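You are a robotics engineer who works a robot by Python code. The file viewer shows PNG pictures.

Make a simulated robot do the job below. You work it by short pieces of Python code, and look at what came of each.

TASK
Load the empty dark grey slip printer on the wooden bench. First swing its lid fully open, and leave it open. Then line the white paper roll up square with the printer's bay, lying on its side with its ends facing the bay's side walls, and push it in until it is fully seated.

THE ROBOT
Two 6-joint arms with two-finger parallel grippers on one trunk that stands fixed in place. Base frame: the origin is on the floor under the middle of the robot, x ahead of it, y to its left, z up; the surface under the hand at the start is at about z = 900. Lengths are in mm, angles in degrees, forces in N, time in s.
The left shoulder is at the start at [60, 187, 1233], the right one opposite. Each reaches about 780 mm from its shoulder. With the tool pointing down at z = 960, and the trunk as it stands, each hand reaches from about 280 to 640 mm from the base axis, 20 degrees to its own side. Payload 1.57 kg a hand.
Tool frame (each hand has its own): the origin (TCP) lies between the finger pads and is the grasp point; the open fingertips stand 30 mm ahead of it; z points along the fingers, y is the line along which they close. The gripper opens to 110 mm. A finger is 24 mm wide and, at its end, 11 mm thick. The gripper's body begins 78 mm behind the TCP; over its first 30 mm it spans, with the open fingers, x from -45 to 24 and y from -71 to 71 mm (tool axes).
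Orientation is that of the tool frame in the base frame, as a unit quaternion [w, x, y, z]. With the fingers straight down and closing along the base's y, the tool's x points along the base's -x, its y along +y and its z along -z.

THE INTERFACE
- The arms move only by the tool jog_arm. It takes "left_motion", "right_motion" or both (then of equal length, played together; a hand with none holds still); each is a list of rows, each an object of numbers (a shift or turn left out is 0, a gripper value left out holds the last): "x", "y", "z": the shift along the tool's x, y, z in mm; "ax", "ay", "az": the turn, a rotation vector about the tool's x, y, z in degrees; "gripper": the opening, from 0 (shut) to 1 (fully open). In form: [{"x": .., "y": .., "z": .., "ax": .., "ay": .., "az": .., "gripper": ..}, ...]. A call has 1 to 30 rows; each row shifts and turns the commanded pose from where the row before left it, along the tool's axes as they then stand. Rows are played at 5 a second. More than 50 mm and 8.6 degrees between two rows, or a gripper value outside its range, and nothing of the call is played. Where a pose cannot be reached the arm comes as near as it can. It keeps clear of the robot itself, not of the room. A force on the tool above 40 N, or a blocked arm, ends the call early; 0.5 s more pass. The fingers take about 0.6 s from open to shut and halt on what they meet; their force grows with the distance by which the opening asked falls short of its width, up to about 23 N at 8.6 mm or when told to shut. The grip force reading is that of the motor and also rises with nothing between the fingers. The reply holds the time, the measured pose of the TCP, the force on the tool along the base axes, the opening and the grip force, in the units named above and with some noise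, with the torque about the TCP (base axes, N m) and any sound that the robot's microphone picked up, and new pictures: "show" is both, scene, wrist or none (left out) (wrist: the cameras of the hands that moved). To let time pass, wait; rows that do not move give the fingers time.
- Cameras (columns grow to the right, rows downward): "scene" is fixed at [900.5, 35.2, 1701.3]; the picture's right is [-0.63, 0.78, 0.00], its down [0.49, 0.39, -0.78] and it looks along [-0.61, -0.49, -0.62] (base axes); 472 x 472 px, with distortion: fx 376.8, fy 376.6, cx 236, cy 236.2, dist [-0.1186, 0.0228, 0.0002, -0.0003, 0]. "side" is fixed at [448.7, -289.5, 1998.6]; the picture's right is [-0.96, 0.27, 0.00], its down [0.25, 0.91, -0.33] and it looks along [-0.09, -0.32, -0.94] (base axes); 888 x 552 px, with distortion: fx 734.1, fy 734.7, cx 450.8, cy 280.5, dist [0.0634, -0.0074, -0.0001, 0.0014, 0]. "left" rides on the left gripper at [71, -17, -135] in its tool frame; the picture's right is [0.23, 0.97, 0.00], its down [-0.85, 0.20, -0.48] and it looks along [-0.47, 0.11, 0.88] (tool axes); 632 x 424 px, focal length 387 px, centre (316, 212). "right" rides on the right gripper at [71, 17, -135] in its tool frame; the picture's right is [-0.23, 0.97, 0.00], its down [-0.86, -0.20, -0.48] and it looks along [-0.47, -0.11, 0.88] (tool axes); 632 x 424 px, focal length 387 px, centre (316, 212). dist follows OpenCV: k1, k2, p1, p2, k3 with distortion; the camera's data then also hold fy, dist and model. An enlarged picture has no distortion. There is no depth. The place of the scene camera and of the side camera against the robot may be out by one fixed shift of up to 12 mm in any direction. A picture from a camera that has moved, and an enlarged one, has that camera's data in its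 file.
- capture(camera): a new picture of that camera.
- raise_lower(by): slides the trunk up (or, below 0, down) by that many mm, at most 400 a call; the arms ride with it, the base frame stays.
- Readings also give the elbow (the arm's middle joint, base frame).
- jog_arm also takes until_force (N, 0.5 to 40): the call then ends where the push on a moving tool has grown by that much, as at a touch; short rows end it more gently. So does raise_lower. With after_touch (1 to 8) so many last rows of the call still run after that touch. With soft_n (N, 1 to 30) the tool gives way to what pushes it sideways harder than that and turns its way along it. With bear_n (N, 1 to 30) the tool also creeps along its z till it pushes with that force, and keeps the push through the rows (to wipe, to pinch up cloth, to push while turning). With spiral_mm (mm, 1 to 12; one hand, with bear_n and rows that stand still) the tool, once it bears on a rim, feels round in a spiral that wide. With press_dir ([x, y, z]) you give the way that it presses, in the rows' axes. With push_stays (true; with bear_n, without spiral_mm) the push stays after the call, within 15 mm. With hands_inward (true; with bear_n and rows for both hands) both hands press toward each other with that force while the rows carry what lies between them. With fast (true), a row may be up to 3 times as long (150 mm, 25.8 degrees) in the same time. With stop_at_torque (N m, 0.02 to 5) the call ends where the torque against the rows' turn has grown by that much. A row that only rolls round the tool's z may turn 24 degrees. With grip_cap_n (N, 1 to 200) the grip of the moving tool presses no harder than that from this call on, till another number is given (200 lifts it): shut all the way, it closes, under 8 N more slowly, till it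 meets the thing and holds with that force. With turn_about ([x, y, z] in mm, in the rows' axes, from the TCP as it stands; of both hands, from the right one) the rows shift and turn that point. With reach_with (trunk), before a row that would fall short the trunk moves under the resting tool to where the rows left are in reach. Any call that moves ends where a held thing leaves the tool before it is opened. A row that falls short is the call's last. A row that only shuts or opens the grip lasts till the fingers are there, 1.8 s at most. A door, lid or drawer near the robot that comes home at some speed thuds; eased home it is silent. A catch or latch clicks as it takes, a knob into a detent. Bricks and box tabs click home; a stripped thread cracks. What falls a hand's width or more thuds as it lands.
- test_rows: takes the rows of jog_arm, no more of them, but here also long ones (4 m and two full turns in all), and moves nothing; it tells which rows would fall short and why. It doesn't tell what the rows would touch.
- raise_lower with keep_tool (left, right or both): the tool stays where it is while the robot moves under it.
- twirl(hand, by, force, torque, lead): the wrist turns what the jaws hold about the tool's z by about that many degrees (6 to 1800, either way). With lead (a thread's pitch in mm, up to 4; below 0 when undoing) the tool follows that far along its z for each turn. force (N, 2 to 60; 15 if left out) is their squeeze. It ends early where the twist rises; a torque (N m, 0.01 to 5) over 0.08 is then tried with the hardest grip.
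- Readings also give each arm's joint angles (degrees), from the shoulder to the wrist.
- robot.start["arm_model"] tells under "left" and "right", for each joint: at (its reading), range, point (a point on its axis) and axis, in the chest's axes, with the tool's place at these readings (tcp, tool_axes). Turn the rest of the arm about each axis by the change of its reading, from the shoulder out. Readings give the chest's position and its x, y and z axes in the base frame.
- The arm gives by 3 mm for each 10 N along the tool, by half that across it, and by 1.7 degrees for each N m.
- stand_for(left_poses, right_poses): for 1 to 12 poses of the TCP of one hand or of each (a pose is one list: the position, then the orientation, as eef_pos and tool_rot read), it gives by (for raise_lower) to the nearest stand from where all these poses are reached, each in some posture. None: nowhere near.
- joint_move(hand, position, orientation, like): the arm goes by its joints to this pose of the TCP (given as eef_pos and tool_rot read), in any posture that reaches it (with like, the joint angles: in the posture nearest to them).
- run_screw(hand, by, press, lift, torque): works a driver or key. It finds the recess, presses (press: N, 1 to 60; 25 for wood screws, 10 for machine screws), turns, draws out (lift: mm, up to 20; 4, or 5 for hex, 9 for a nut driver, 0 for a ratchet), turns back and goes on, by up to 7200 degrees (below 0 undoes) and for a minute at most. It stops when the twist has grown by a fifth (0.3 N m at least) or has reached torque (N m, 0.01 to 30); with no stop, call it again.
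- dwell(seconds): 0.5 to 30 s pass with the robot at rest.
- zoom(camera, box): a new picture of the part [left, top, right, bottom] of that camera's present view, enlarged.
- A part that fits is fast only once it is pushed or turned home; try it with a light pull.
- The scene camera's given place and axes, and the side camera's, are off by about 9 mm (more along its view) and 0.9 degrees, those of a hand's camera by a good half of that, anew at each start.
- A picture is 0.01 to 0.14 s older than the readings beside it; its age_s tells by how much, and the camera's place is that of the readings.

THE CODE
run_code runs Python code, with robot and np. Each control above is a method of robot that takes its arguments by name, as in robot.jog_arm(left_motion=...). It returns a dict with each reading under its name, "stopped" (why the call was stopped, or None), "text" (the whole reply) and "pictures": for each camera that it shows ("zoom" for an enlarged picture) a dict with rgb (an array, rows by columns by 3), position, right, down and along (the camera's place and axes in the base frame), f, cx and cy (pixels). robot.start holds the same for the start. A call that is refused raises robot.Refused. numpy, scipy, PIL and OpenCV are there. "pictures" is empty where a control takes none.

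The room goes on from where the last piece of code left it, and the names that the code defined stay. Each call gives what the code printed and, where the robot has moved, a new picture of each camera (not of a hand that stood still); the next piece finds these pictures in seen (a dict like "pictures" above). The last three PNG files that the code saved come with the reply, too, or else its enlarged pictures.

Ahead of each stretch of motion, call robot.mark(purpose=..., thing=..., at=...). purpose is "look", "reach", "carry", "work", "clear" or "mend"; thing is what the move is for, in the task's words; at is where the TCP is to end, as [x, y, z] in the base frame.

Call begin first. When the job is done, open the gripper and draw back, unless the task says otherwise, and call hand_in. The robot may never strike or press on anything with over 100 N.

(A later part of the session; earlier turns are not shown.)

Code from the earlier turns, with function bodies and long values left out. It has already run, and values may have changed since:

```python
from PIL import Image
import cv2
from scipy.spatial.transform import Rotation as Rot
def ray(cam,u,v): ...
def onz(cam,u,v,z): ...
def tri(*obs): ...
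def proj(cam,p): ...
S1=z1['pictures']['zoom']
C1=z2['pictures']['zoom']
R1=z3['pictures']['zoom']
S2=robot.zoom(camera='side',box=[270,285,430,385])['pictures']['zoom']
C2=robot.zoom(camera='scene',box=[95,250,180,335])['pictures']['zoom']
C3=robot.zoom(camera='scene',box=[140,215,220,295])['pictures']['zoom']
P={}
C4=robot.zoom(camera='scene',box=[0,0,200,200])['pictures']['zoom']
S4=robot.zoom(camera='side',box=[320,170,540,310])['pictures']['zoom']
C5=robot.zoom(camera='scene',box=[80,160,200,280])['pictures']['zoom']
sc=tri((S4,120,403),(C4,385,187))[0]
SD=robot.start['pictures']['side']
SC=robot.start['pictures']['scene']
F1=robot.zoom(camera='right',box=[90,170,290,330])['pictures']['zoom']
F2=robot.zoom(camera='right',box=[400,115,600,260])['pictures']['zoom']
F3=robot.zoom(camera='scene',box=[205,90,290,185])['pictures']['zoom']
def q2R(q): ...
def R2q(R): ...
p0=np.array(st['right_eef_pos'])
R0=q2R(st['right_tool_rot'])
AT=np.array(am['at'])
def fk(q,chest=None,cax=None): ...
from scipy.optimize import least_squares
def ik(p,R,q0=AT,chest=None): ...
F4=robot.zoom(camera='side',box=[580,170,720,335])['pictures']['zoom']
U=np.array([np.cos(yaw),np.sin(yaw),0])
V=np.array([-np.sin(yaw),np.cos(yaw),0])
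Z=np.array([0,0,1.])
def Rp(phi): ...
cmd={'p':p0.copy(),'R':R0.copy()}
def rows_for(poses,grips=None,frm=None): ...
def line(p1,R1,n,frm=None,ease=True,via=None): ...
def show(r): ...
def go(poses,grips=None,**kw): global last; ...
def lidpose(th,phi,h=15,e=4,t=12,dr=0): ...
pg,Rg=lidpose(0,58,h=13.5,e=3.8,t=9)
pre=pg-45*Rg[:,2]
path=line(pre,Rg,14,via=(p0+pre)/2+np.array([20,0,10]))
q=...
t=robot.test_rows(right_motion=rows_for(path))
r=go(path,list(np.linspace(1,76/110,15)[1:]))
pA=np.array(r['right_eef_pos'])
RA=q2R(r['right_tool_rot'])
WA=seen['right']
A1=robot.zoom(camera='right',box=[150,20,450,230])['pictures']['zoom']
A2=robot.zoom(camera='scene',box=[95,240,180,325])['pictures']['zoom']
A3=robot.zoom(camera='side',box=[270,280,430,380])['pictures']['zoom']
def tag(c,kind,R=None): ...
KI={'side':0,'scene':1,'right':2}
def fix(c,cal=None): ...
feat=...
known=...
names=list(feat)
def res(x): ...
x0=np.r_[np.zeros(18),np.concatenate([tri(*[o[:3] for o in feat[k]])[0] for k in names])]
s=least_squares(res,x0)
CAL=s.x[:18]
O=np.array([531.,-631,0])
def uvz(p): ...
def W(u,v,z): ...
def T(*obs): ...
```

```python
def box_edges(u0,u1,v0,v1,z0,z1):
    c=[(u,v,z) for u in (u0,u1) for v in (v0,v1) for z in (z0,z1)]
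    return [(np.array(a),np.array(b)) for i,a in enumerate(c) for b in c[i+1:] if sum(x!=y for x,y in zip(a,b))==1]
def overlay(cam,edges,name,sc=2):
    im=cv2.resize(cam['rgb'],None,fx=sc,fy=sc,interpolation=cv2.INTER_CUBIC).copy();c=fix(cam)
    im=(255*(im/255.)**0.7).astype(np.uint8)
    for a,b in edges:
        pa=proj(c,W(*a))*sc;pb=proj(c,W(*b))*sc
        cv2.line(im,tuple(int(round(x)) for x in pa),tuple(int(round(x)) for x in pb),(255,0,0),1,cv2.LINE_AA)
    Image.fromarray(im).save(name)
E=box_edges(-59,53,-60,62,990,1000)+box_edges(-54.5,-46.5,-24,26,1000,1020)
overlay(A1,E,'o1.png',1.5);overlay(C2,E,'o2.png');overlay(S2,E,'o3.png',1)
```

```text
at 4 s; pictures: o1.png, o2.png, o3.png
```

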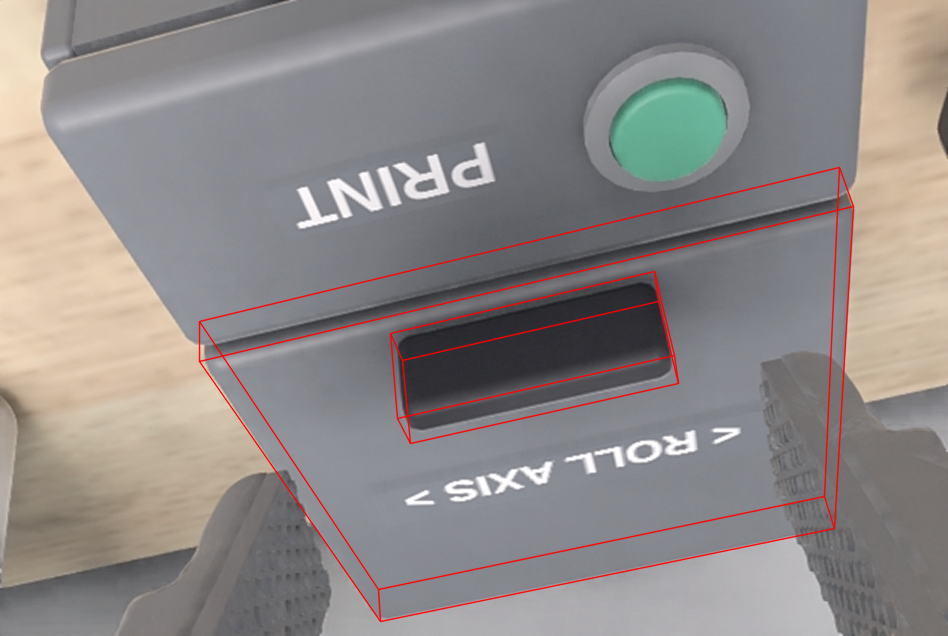

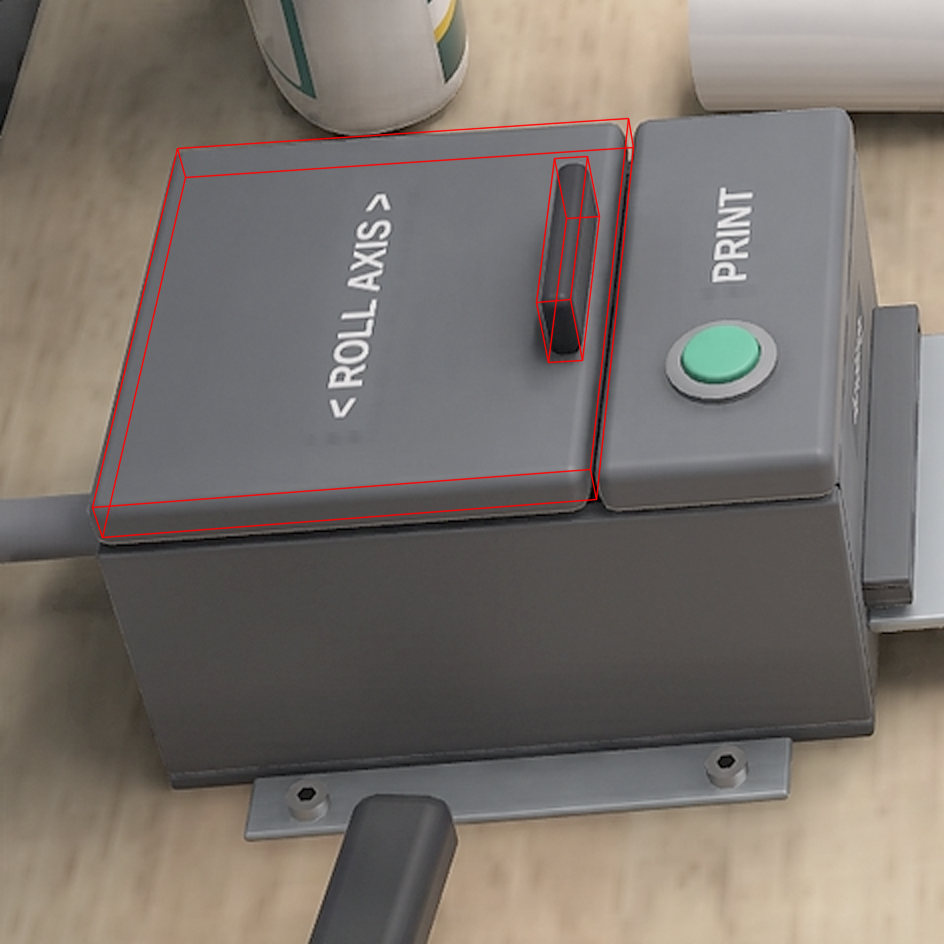

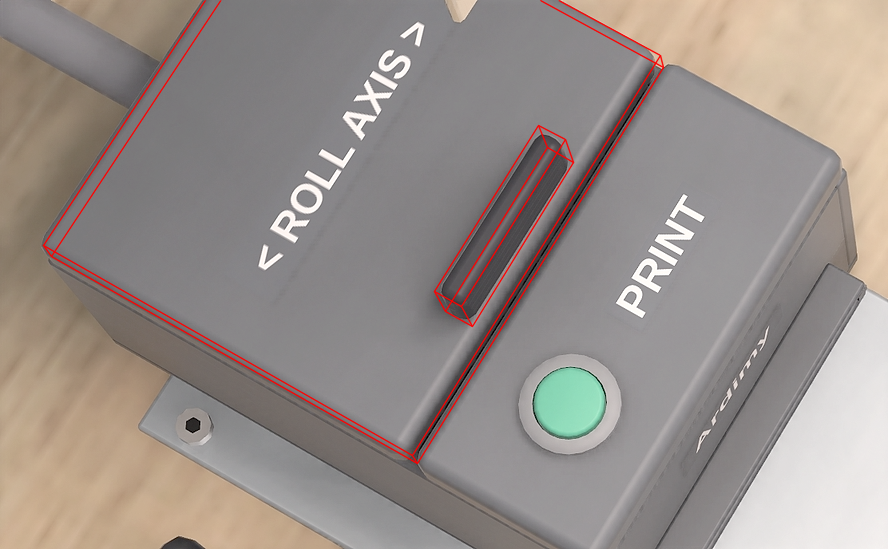

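```python
cmd['p']=cmd['p']+np.array([.7,.2,.6])
rib=W(-50.5,1,1000);hinge=W(51,1,988)
PV=dict(h=13.5,e=3.8,t=9)
pg,Rg=lidpose(0,58,**PV)
print(uvz(pg+Rg@[12,0,30]))
robot.mark(purpose='reach',thing='lid of the slip printer',at=[float(x) for x in pg])
r=go(line(pg,Rg,5),list(np.linspace(76,64,6)[1:]/110))
r=go([(pg,Rg)],[0.3],grip_cap_n=10)
B1=robot.zoom(camera='scene',box=[95,240,180,325])['pictures']['zoom']
B2=robot.zoom(camera='right',box=[180,80,450,260])['pictures']['zoom']
```

```text
[ -49.     1.  1003.9]
t 5.8 stopped None pos [ 491.2 -590.7 1033. ] err [-1.8  0.9 -2.7] rot err [-0.2  0.3 -0. ]
 F(u,v,z) [-0.4  0.3  0.1] M [-0.02, -0.01, 0.03] w 63.8 ff 0.1 q [42.4, 52.4, 0.0, 78.5, -5.5, 17.2, 7.3]
  ["right joints allow a turn about the tool's z of: [160.0, -180.0]"]
t 7.1 stopped None pos [ 491.6 -589.6 1035.9] err [-1.4  2.   0.2] rot err [0.  0.3 0.1]
 F(u,v,z) [-0.8  2.1  0.2] M [-0.12, 0.01, -0.18] w 49.9 ff 8.9 q [42.5, 52.5, 0.0, 77.8, -4.6, 17.9, 6.4]
  ["right joints allow a turn about the tool's z of: [160.0, -180.0]"]
at 7 s; pictures: scene, right, side, 023_zoom.png, 024_zoom.png
```

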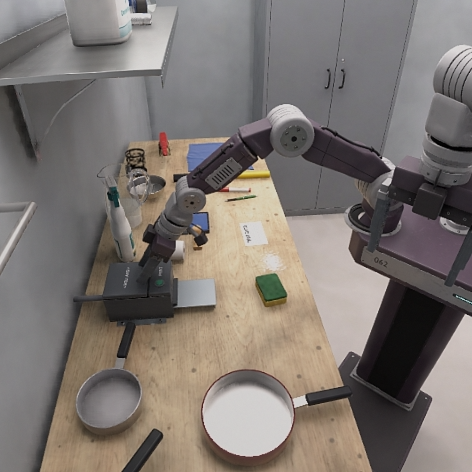

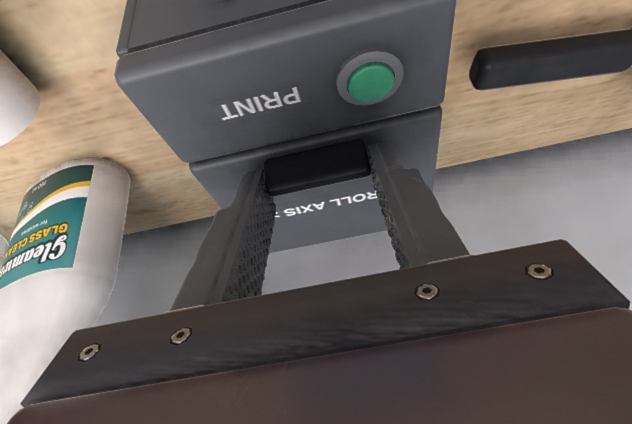

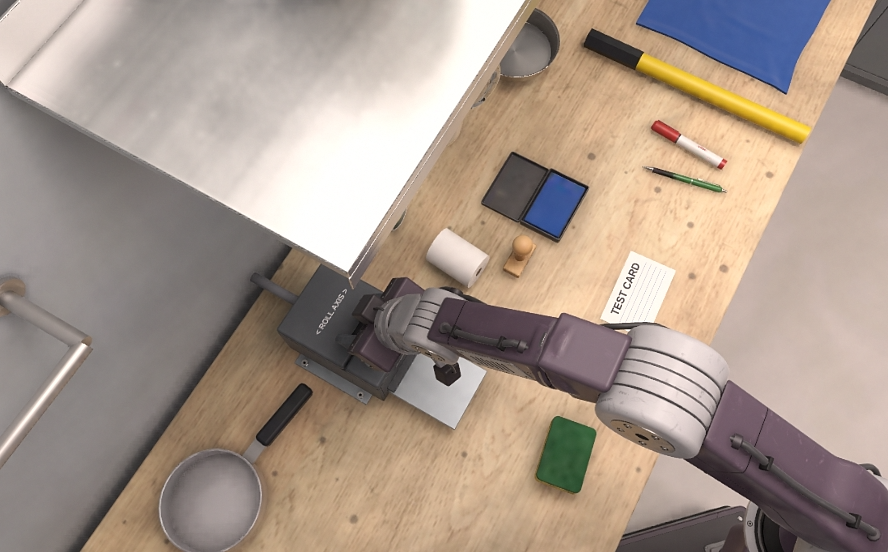

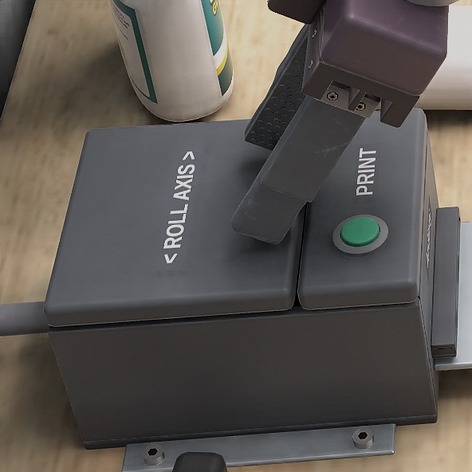

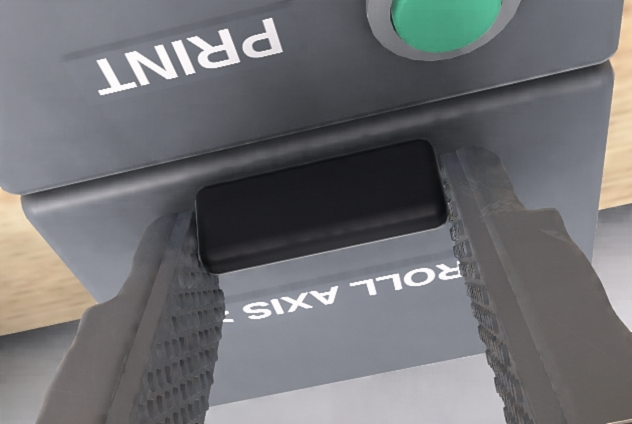

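```python
pB=np.array(r['right_eef_pos']);RB=q2R(r['right_tool_rot']);tag(B2,'right',RB)
robot.mark(purpose='work',thing='lid of the slip printer',at=[float(x) for x in lidpose(90,43,**PV)[0]])
ths=[2,5,9,14,20,26,32,38,42,45]
r=go([lidpose(th,58,**PV) for th in ths],until_force=20)
pC=np.array(r['right_eef_pos']);RC=q2R(r['right_tool_rot'])
D1=tag(robot.zoom(camera='scene',box=[85,225,185,325])['pictures']['zoom'],'scene')
D2=tag(robot.zoom(camera='right',box=[180,80,450,260])['pictures']['zoom'],'right',RC)
D3=tag(robot.zoom(camera='side',box=[250,270,410,380])['pictures']['zoom'],'side')
```

```text
t 10.8 stopped None pos [ 523.8 -622.1 1102.1] err [-3.   3.3  2.1] rot err [ 0.1  0.1 -0. ]
 F(u,v,z) [-5.4  4.   5.4] M [0.15, 0.02, -0.02] w 49.9 ff 9.0 q [42.8, 57.2, 0.0, 51.8, -1.7, 39.0, 3.2]
  ["right joints allow a turn about the tool's z of: [170.0, -170.0]"]
at 11 s; pictures: scene, right, side, 027_zoom.png, 028_zoom.png, 029_zoom.png
```

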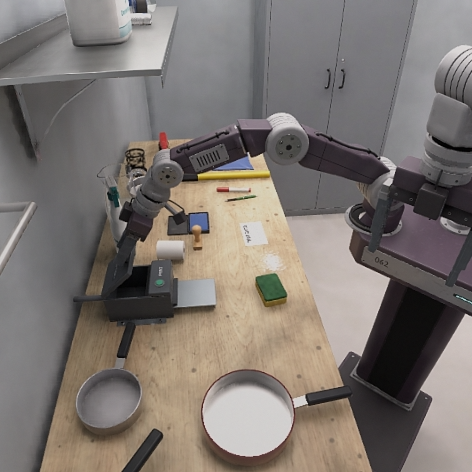

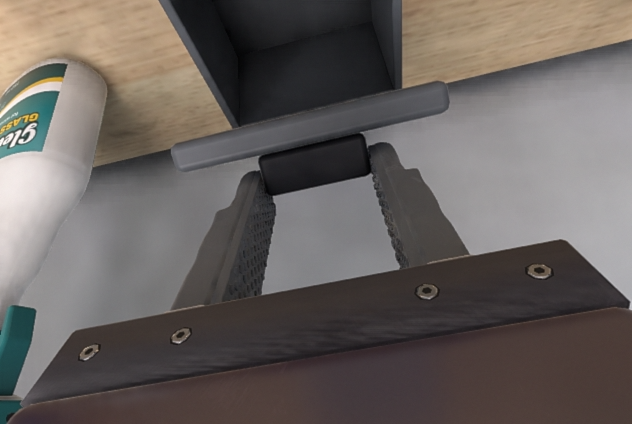

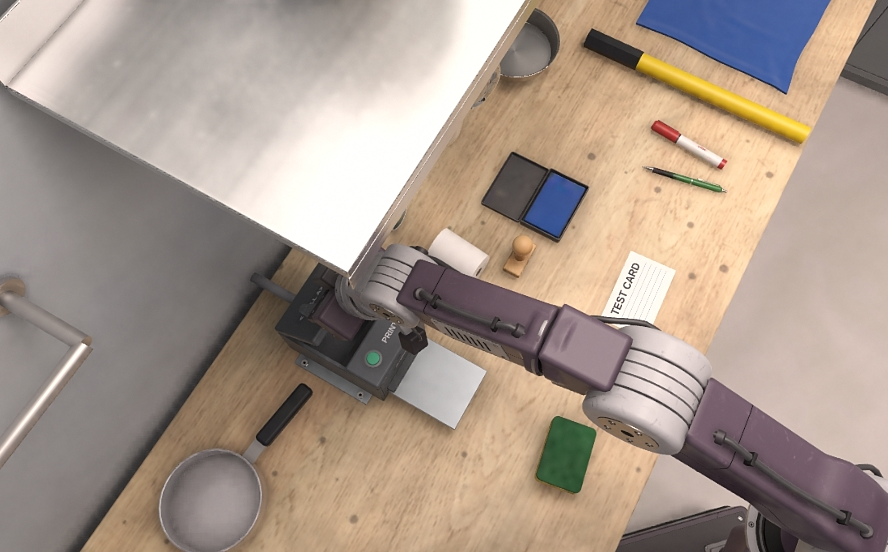

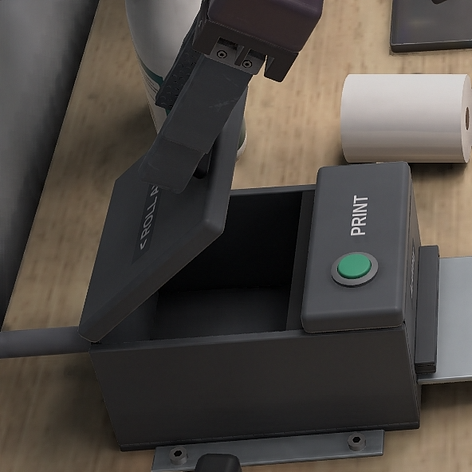

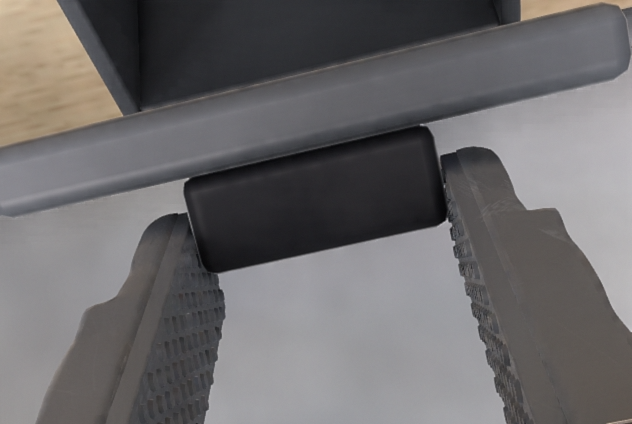

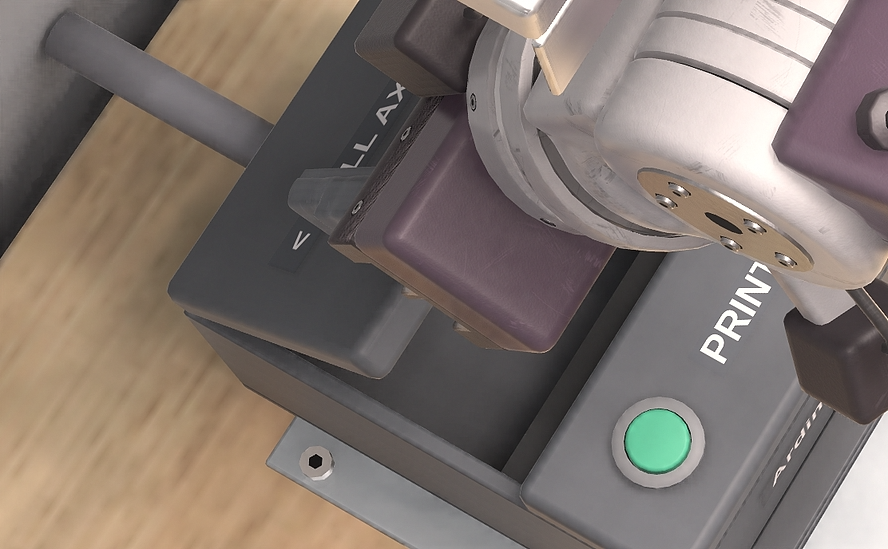

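```python
lt45=T((D3,295,250),(D1,141,252));print(lt45)
def rot_edges(E,th,hu,hz):
    c,s=np.cos(np.radians(th)),np.sin(np.radians(th))
    def f(p):
        a,b=p[0]-hu,p[2]-hz
        return np.array([hu+a*c+b*s,p[1],hz-a*s+b*c])
    return [(f(a),f(b)) for a,b in E]
LID=box_edges(-59,53,-60,62,986,1000)+box_edges(-54.5,-46.5,-24,26,1000,1019.5)+[(np.array([0.1,39.6,1000.3]),np.array([0.1,30,1000.3]))]
for hu,hz in [(53,986),(51,988),(46,993),(49,986),(53,993)]:
    print(hu,hz,[ (th,rot_edges(LID,th,hu,hz)[-1][0]) for th in (42,44,46)],np.hypot(0.1-hu,1000.3-hz),np.hypot(lt45[0][0]-hu,lt45[0][2]-hz))
def fing_edges(p,R,w):
    o=[]
    for y in (-w/2,w/2):
        c=[uvz(p+R@[x,y,z]) for x,z in ((12,-20),(12,30),(-12,30),(-12,-20))]
        o+=[(c[i],c[i+1]) for i in range(3)]
    return o
E=rot_edges(LID,43.5,53,986)+fing_edges(pC,RC,50)
overlay(D1,E,'o1.png',2);overlay(D2,E,'o2.png',1.5);overlay(D3,E,'o3.png',1)
WC=tag(seen['right'],'right',RC)
print(uvz(pC+RC@[12,0,30]),uvz(pB+RB@[12,0,30]))
```

```text
(array([  21.1,   39. , 1033.6]), [0.2, 0.2])
53 986 [(42, array([  23.3,   39.6, 1032. ])), (44, array([  24.9,   39.6, 1033. ])), (46, array([  26.5,   39.6, 1034. ]))] 54.798722612849275 57.23774079986813
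51 988 [(42, array([  21.4,   39.6, 1031.2])), (44, array([  22.9,   39.6, 1032.2])), (46, array([  24.5,   39.6, 1033.2]))] 52.365064690115666 54.46583667168241
46 993 [(42, array([  16.8,   39.6, 1029.1])), (44, array([  18.1,   39.6, 1030.1])), (46, array([  19.4,   39.6, 1031.1]))] 46.47687597074484 47.5652009932695
49 986 [(42, array([  22.2,   39.6, 1029.3])), (44, array([  23.8,   39.6, 1030.3])), (46, array([  25.3,   39.6, 1031.1]))] 50.94801271884899 55.11219919585793
53 993 [(42, array([  18.6,   39.6, 1033.8])), (44, array([  20. ,   39.6, 1035. ])), (46, array([  21.5,   39.6, 1036.1]))] 53.401310845334116 51.568945800266405
[  -5.8    1.2 1070.3] [ -51.6    1.3 1004.1]
at 11 s; pictures: o1.png, o2.png, o3.png
```

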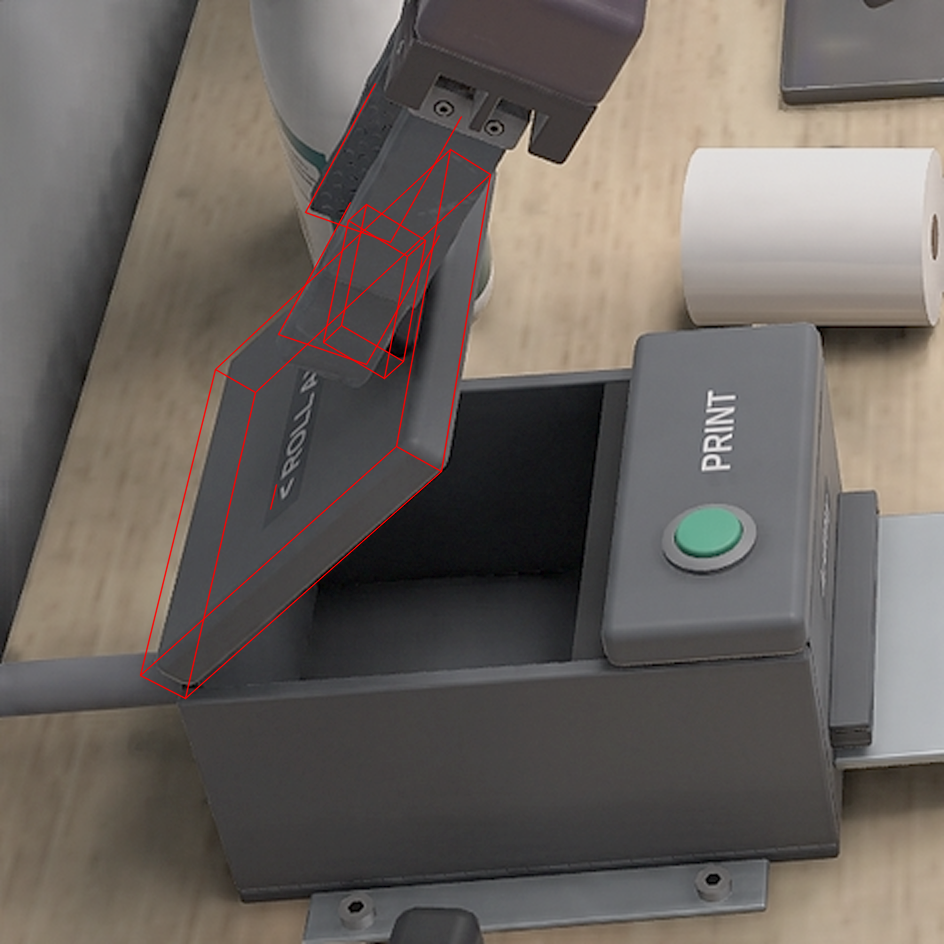

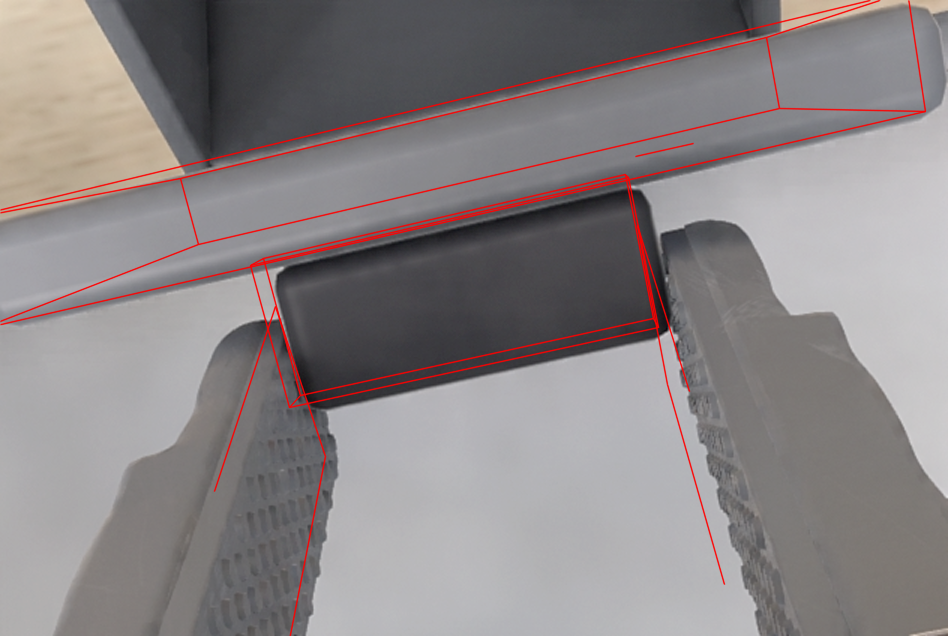

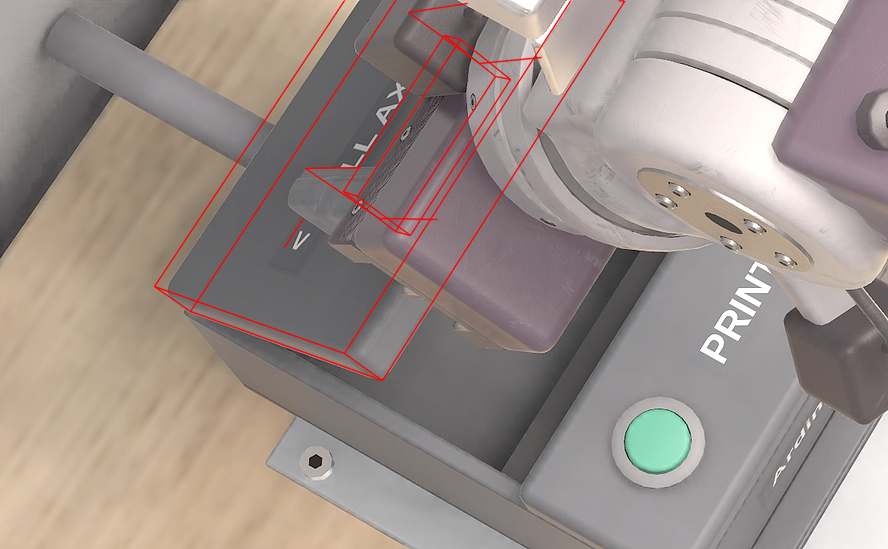

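```python
cmd['p']=cmd['p']-2.8*U
HU,HZ=52,990.3
pv_t=np.array([12-4.7,0,30-6.6])
pv=uvz(pC+RC@pv_t);rad=np.hypot(pv[0]-HU,pv[2]-HZ);a0=np.degrees(np.arctan2(pv[2]-HZ,HU-pv[0]))-43.5
print(pv,rad,a0)
def lid2(th,phi,dr=0,v=1.5):
    a=np.radians(th+a0);R=Rp(phi)
    return W(HU-(rad+dr)*np.cos(a),v,HZ+(rad+dr)*np.sin(a))-R@pv_t,R
plan=[(46,57.5,0),(50,56.5,0),(55,55,0),(60,53.5,0),(65,52,0.2),(70,50,0.4),(75,48.3,0.6),(79,46.8,0.8),(82,45.8,1),(84,45,1)]
rest=[(88,43.5,2),(92,41.5,3),(95,40,3.5)]
print(robot.test_rows(right_motion=rows_for([lid2(*x) for x in plan+rest]))['text'])
for x in plan[-1:]+rest: print(x,ik(*lid2(*x),q0=[43,60,0,50,0,40,0]))
r=go([lid2(*x) for x in plan],until_force=20)
def snap(boxs=([75,220,175,320],[150,60,480,280],[230,250,410,375])):
    global pN,RN
    pN=np.array(last['right_eef_pos']);RN=q2R(last['right_tool_rot'])
    return (tag(robot.zoom(camera='scene',box=boxs[0])['pictures']['zoom'],'scene'),
      tag(robot.zoom(camera='right',box=boxs[1])['pictures']['zoom'],'right',RN),
      tag(robot.zoom(camera='side',box=boxs[2])['pictures']['zoom'],'side'))
G1,G2,G3=snap()
E=rot_edges(LID,84,HU,HZ)+fing_edges(pN,RN,50)
overlay(G1,E,'o1.png',2);overlay(G2,E,'o2.png',1.5);overlay(G3,E,'o3.png',1)
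```

```text
[  -5.3    1.2 1078.4] 105.04139166181768 13.471865206206743
every row is in reach
(84, 45, 1) (array([42.8, 67.5,  0. , 35.2, -3. , 32.4,  4.1]), np.float64(1.121868940078e-12))
(88, 43.5, 2) (array([42.8, 69.2,  0. , 32.8, -3.1, 31.6,  4.2]), np.float64(1.9548578222914223e-13))
(92, 41.5, 3) (array([42.8, 70.2,  0. , 32.2, -3.4, 29.1,  4.5]), np.float64(4.429493322403724e-13))
(95, 40, 3.5) (array([42.8, 71.2,  0. , 31.7, -3.7, 27.2,  4.7]), np.float64(3.6087047671942584e-13))
t 14.2 stopped None pos [ 571.1 -669.  1118.5] err [ 0.6 -0.6  1.4] rot err [-0.1 -0.3  0.1]
 F(u,v,z) [0.1 2.5 3.2] M [-0.09, 0.07, -0.08] w 50.3 ff 8.6 q [42.9, 66.4, 0.0, 36.9, -2.8, 31.5, 3.9]
  ["right joints allow a turn about the tool's z of: [170.0, -170.0]"]
at 14 s; pictures: scene, right, side, o1.png, o2.png, o3.png
```

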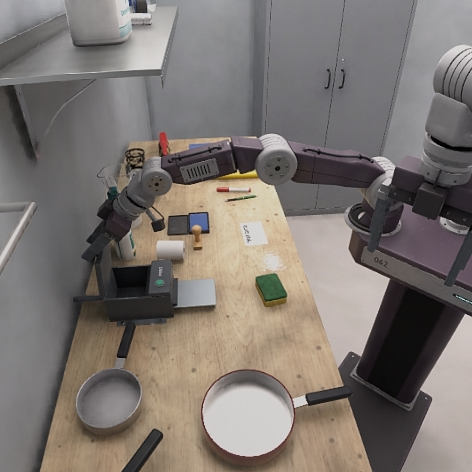

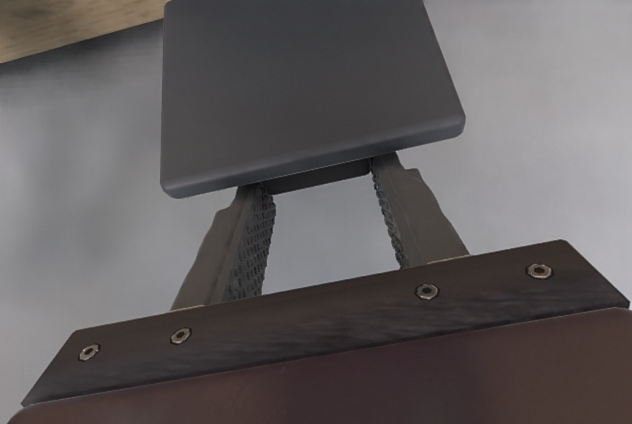

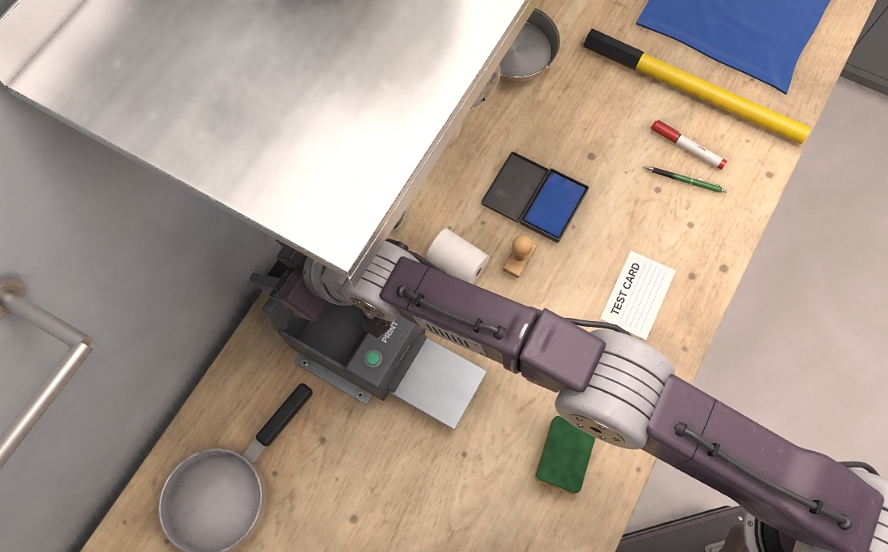

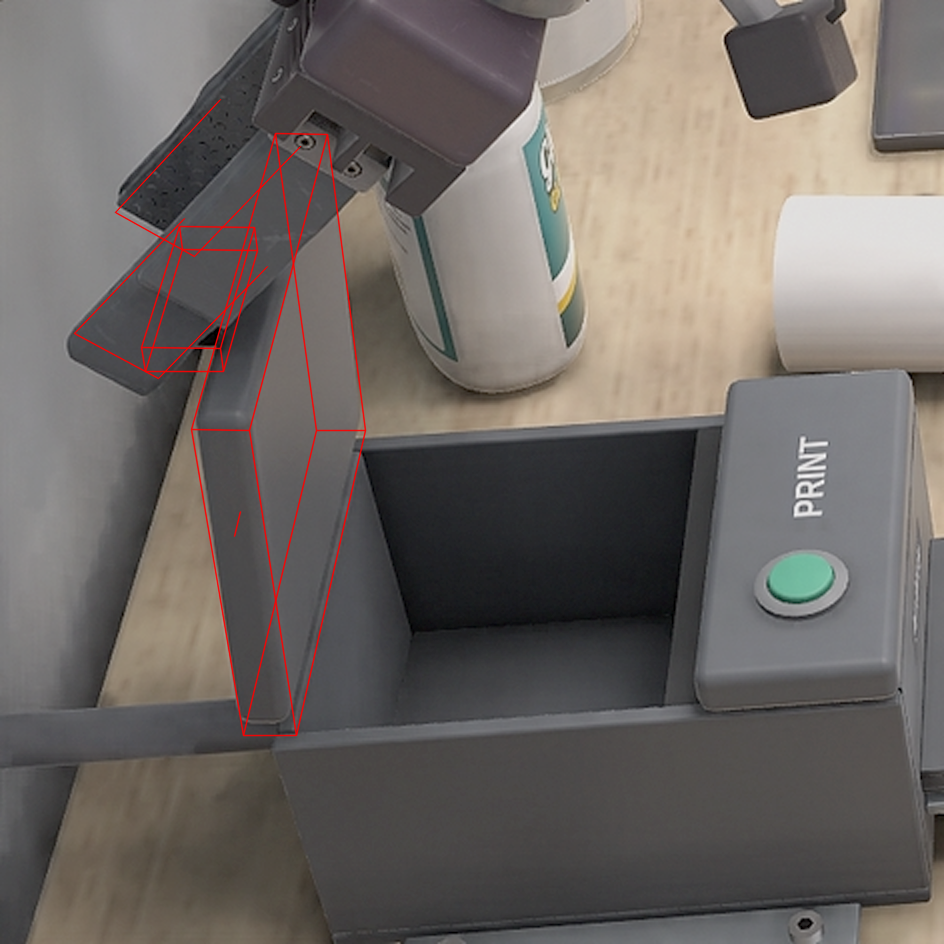

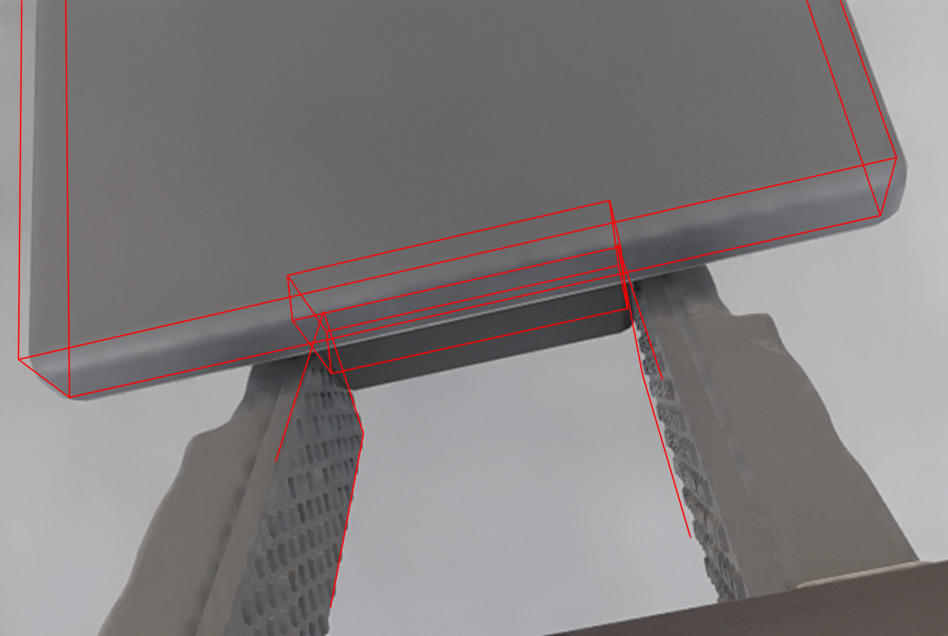

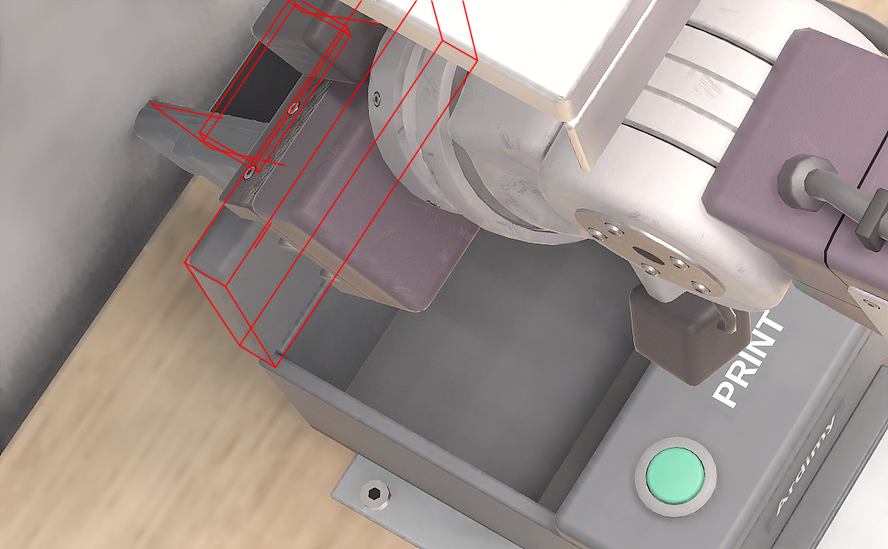

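```python
plan=[(86,45,1.5),(89,44.5,2),(92,43.5,2.8),(95,42.3,3.8),(98,41,4.8),(100,40.2,5.5)]
print(robot.test_rows(right_motion=rows_for([lid2(*x,v=1.9) for x in plan]))['text'])
for x in plan: print(x,ik(*lid2(*x),q0=[43,60,0,50,0,40,0]))
robot.mark(purpose='work',thing='lid of the slip printer',at=[float(x) for x in lid2(*plan[-1])[0]])
r=go([lid2(*x,v=1.9) for x in plan],until_force=14,grip_cap_n=5)
H1,H2,H3=snap(([65,220,165,320],[150,60,480,280],[220,245,400,370]))
E=rot_edges(LID,100,53.5,990.5)+fing_edges(pN,RN,50)
overlay(H1,E,'o1.png',2);overlay(H2,E,'o2.png',1.5);overlay(H3,E,'o3.png',1)
```

```text
every row is in reach
(86, 45, 1.5) (array([42.8, 69.8,  0. , 30.3, -2.7, 34.9,  3.8]), np.float64(4.3208903530462285e-13))
(89, 44.5, 2) (array([42.8, 73.4,  0. , 23.2, -2.6, 37.9,  3.6]), np.float64(4.1888727031635664e-13))
(92, 43.5, 2.8) (array([42.8, 78.1,  0. , 14.2, -2.4, 41.3,  3.3]), np.float64(0.23993714530203542))
(95, 42.3, 3.8) (array([42.8, 78.6,  0. , 14.2, -2.5, 39.4,  3.4]), np.float64(1.4340395401376351))
(98, 41, 4.8) (array([42.8, 79.2,  0. , 14.2, -2.7, 37.4,  3.6]), np.float64(2.442460218472163))
(100, 40.2, 5.5) (array([42.9, 79.6,  0. , 14.2, -2.8, 36.1,  3.7]), np.float64(3.3871346852806714))
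t 15.6 stopped None pos [ 587.8 -685.8 1115.4] err [-3.1  2.5  3. ] rot err [ 0.6  0.7 -0. ]
 F(u,v,z) [-0.4  1.3  2.9] M [0.14, 0.01, -0.01] w 50.3 ff 4.5 q [42.8, 79.4, 0.0, 12.8, -2.6, 38.8, 3.4]
  ['right hand out of reach, approached as far as the arm can: row 6 (row 6: the arm is stretched; short by 7.0 mm and 1.0 degrees)', "right joints allow a turn about the tool's z of: [170.0, -170.0]"]
at 16 s; pictures: scene, right, side, o1.png, o2.png, o3.png
```

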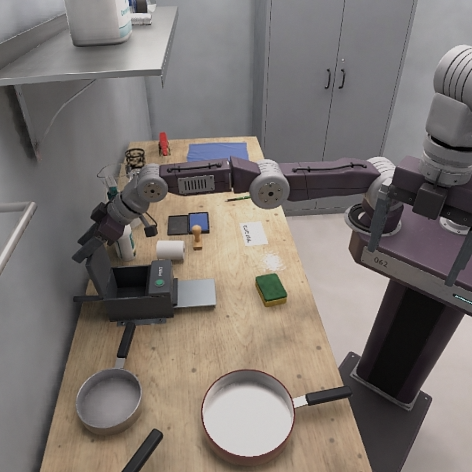

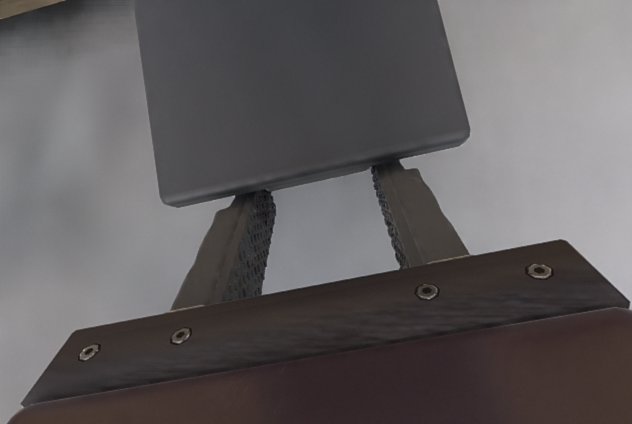

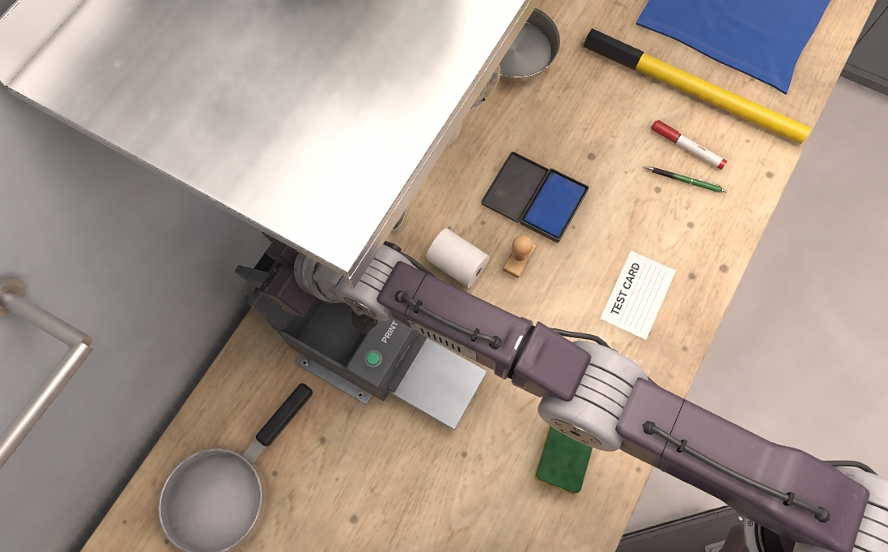

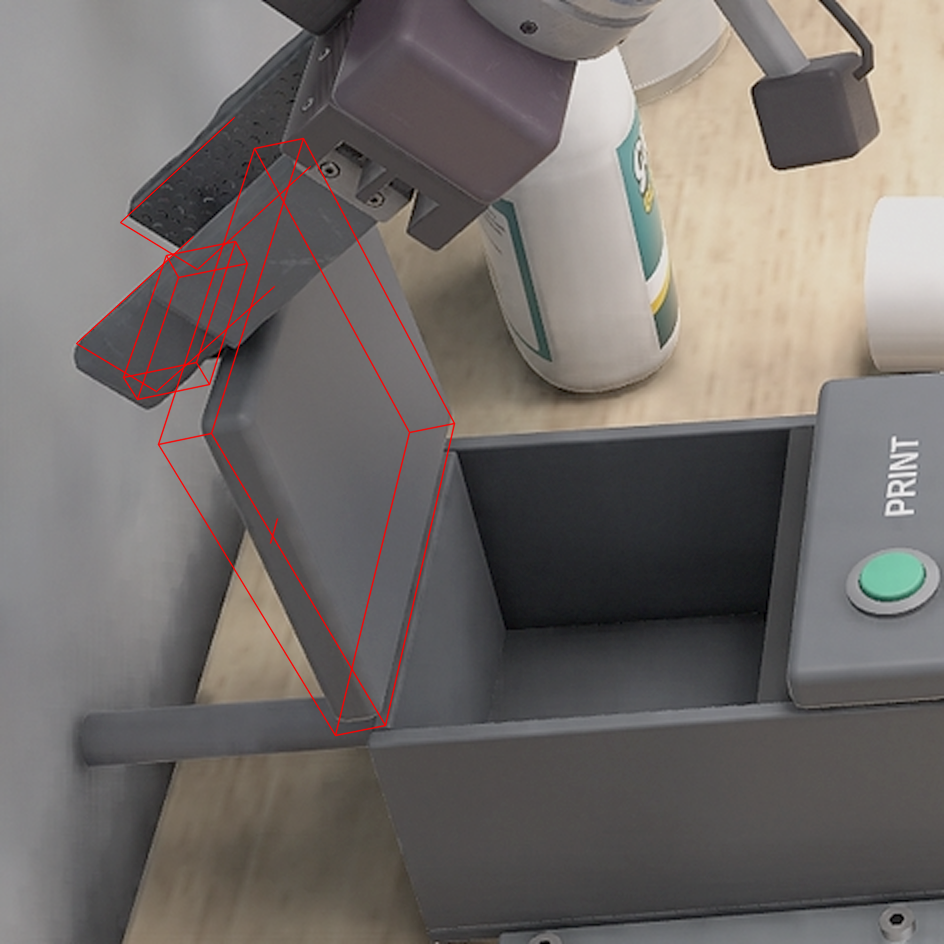

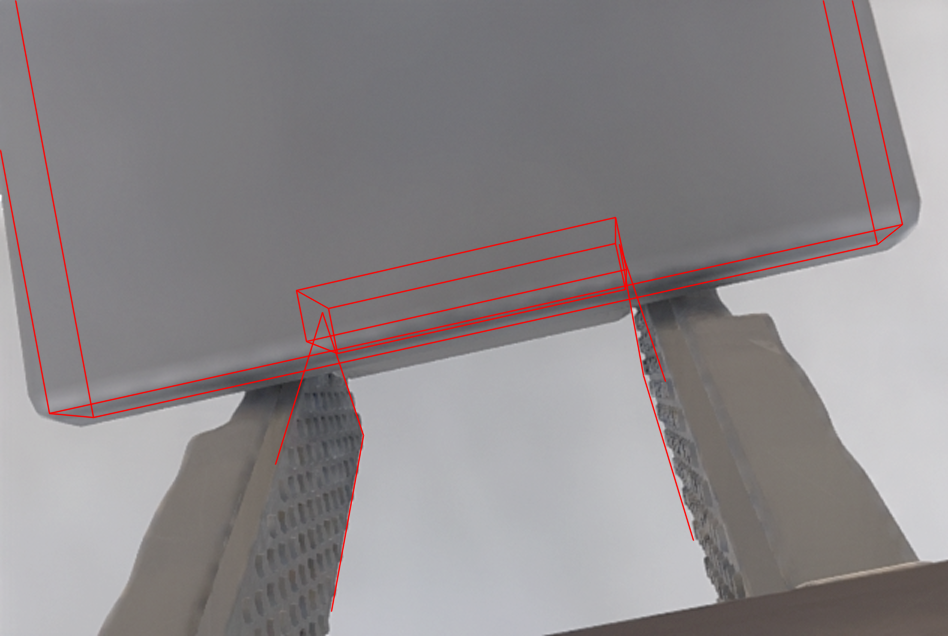

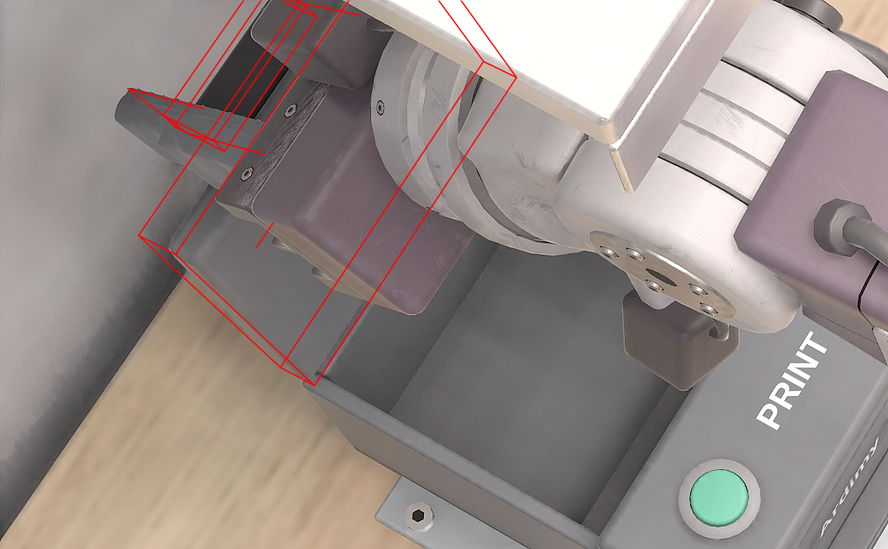

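```python
cmd['p']=pN.copy();cmd['R']=RN.copy()
def tipc(u,z,phi,v=1.5,c=(12,0,30)):
    R=Rp(phi);return W(u,v,z)-R@np.array(c,float),R
c0=uvz(pN+RN@[12,0,30]);print(c0)
path=[(pN,RN),tipc(c0[0]-2,c0[2]+6,40),tipc(c0[0]-8,c0[2]+16,39),tipc(c0[0]-20,1112,37),tipc(c0[0]-35,1114,35),tipc(44,1110,33)]
robot.mark(purpose='reach',thing='lid of the slip printer (its inner face)',at=[float(x) for x in path[-1][0]])
r=go(path,[62/110]+[None]*5)
I1,I2,I3=snap(([65,220,165,320],[100,0,530,290],[220,245,400,370]))
E=rot_edges(LID,95,53.5,990.5)+fing_edges(pN,RN,62)
overlay(I1,E,'o1.png',2);overlay(I2,E,'o2.png',1.5);overlay(I3,E,'o3.png',1)
```

```text
[  93.6    1.4 1086.6]
t 19.0 stopped None pos [ 556.1 -654.8 1137.6] err [ 6.1 -6.9  1.2] rot err [1.2 0.8 0.1]
 F(u,v,z) [0.4 1.  0.1] M [-0.01, 0.0, -0.02] w 62.0 ff 0.1 q [42.8, 52.3, 0.0, 69.2, -28.1, 3.1, 29.4]
  ["right hand out of reach, approached as far as the arm can: row 6 (row 6: the arm can't take that pose from this posture; short by 11.0 mm and 1.0 degrees)", "right joints allow a turn about the tool's z of: [150.0, -230.0]"]
at 19 s; pictures: scene, right, side, o1.png, o2.png, o3.png
```

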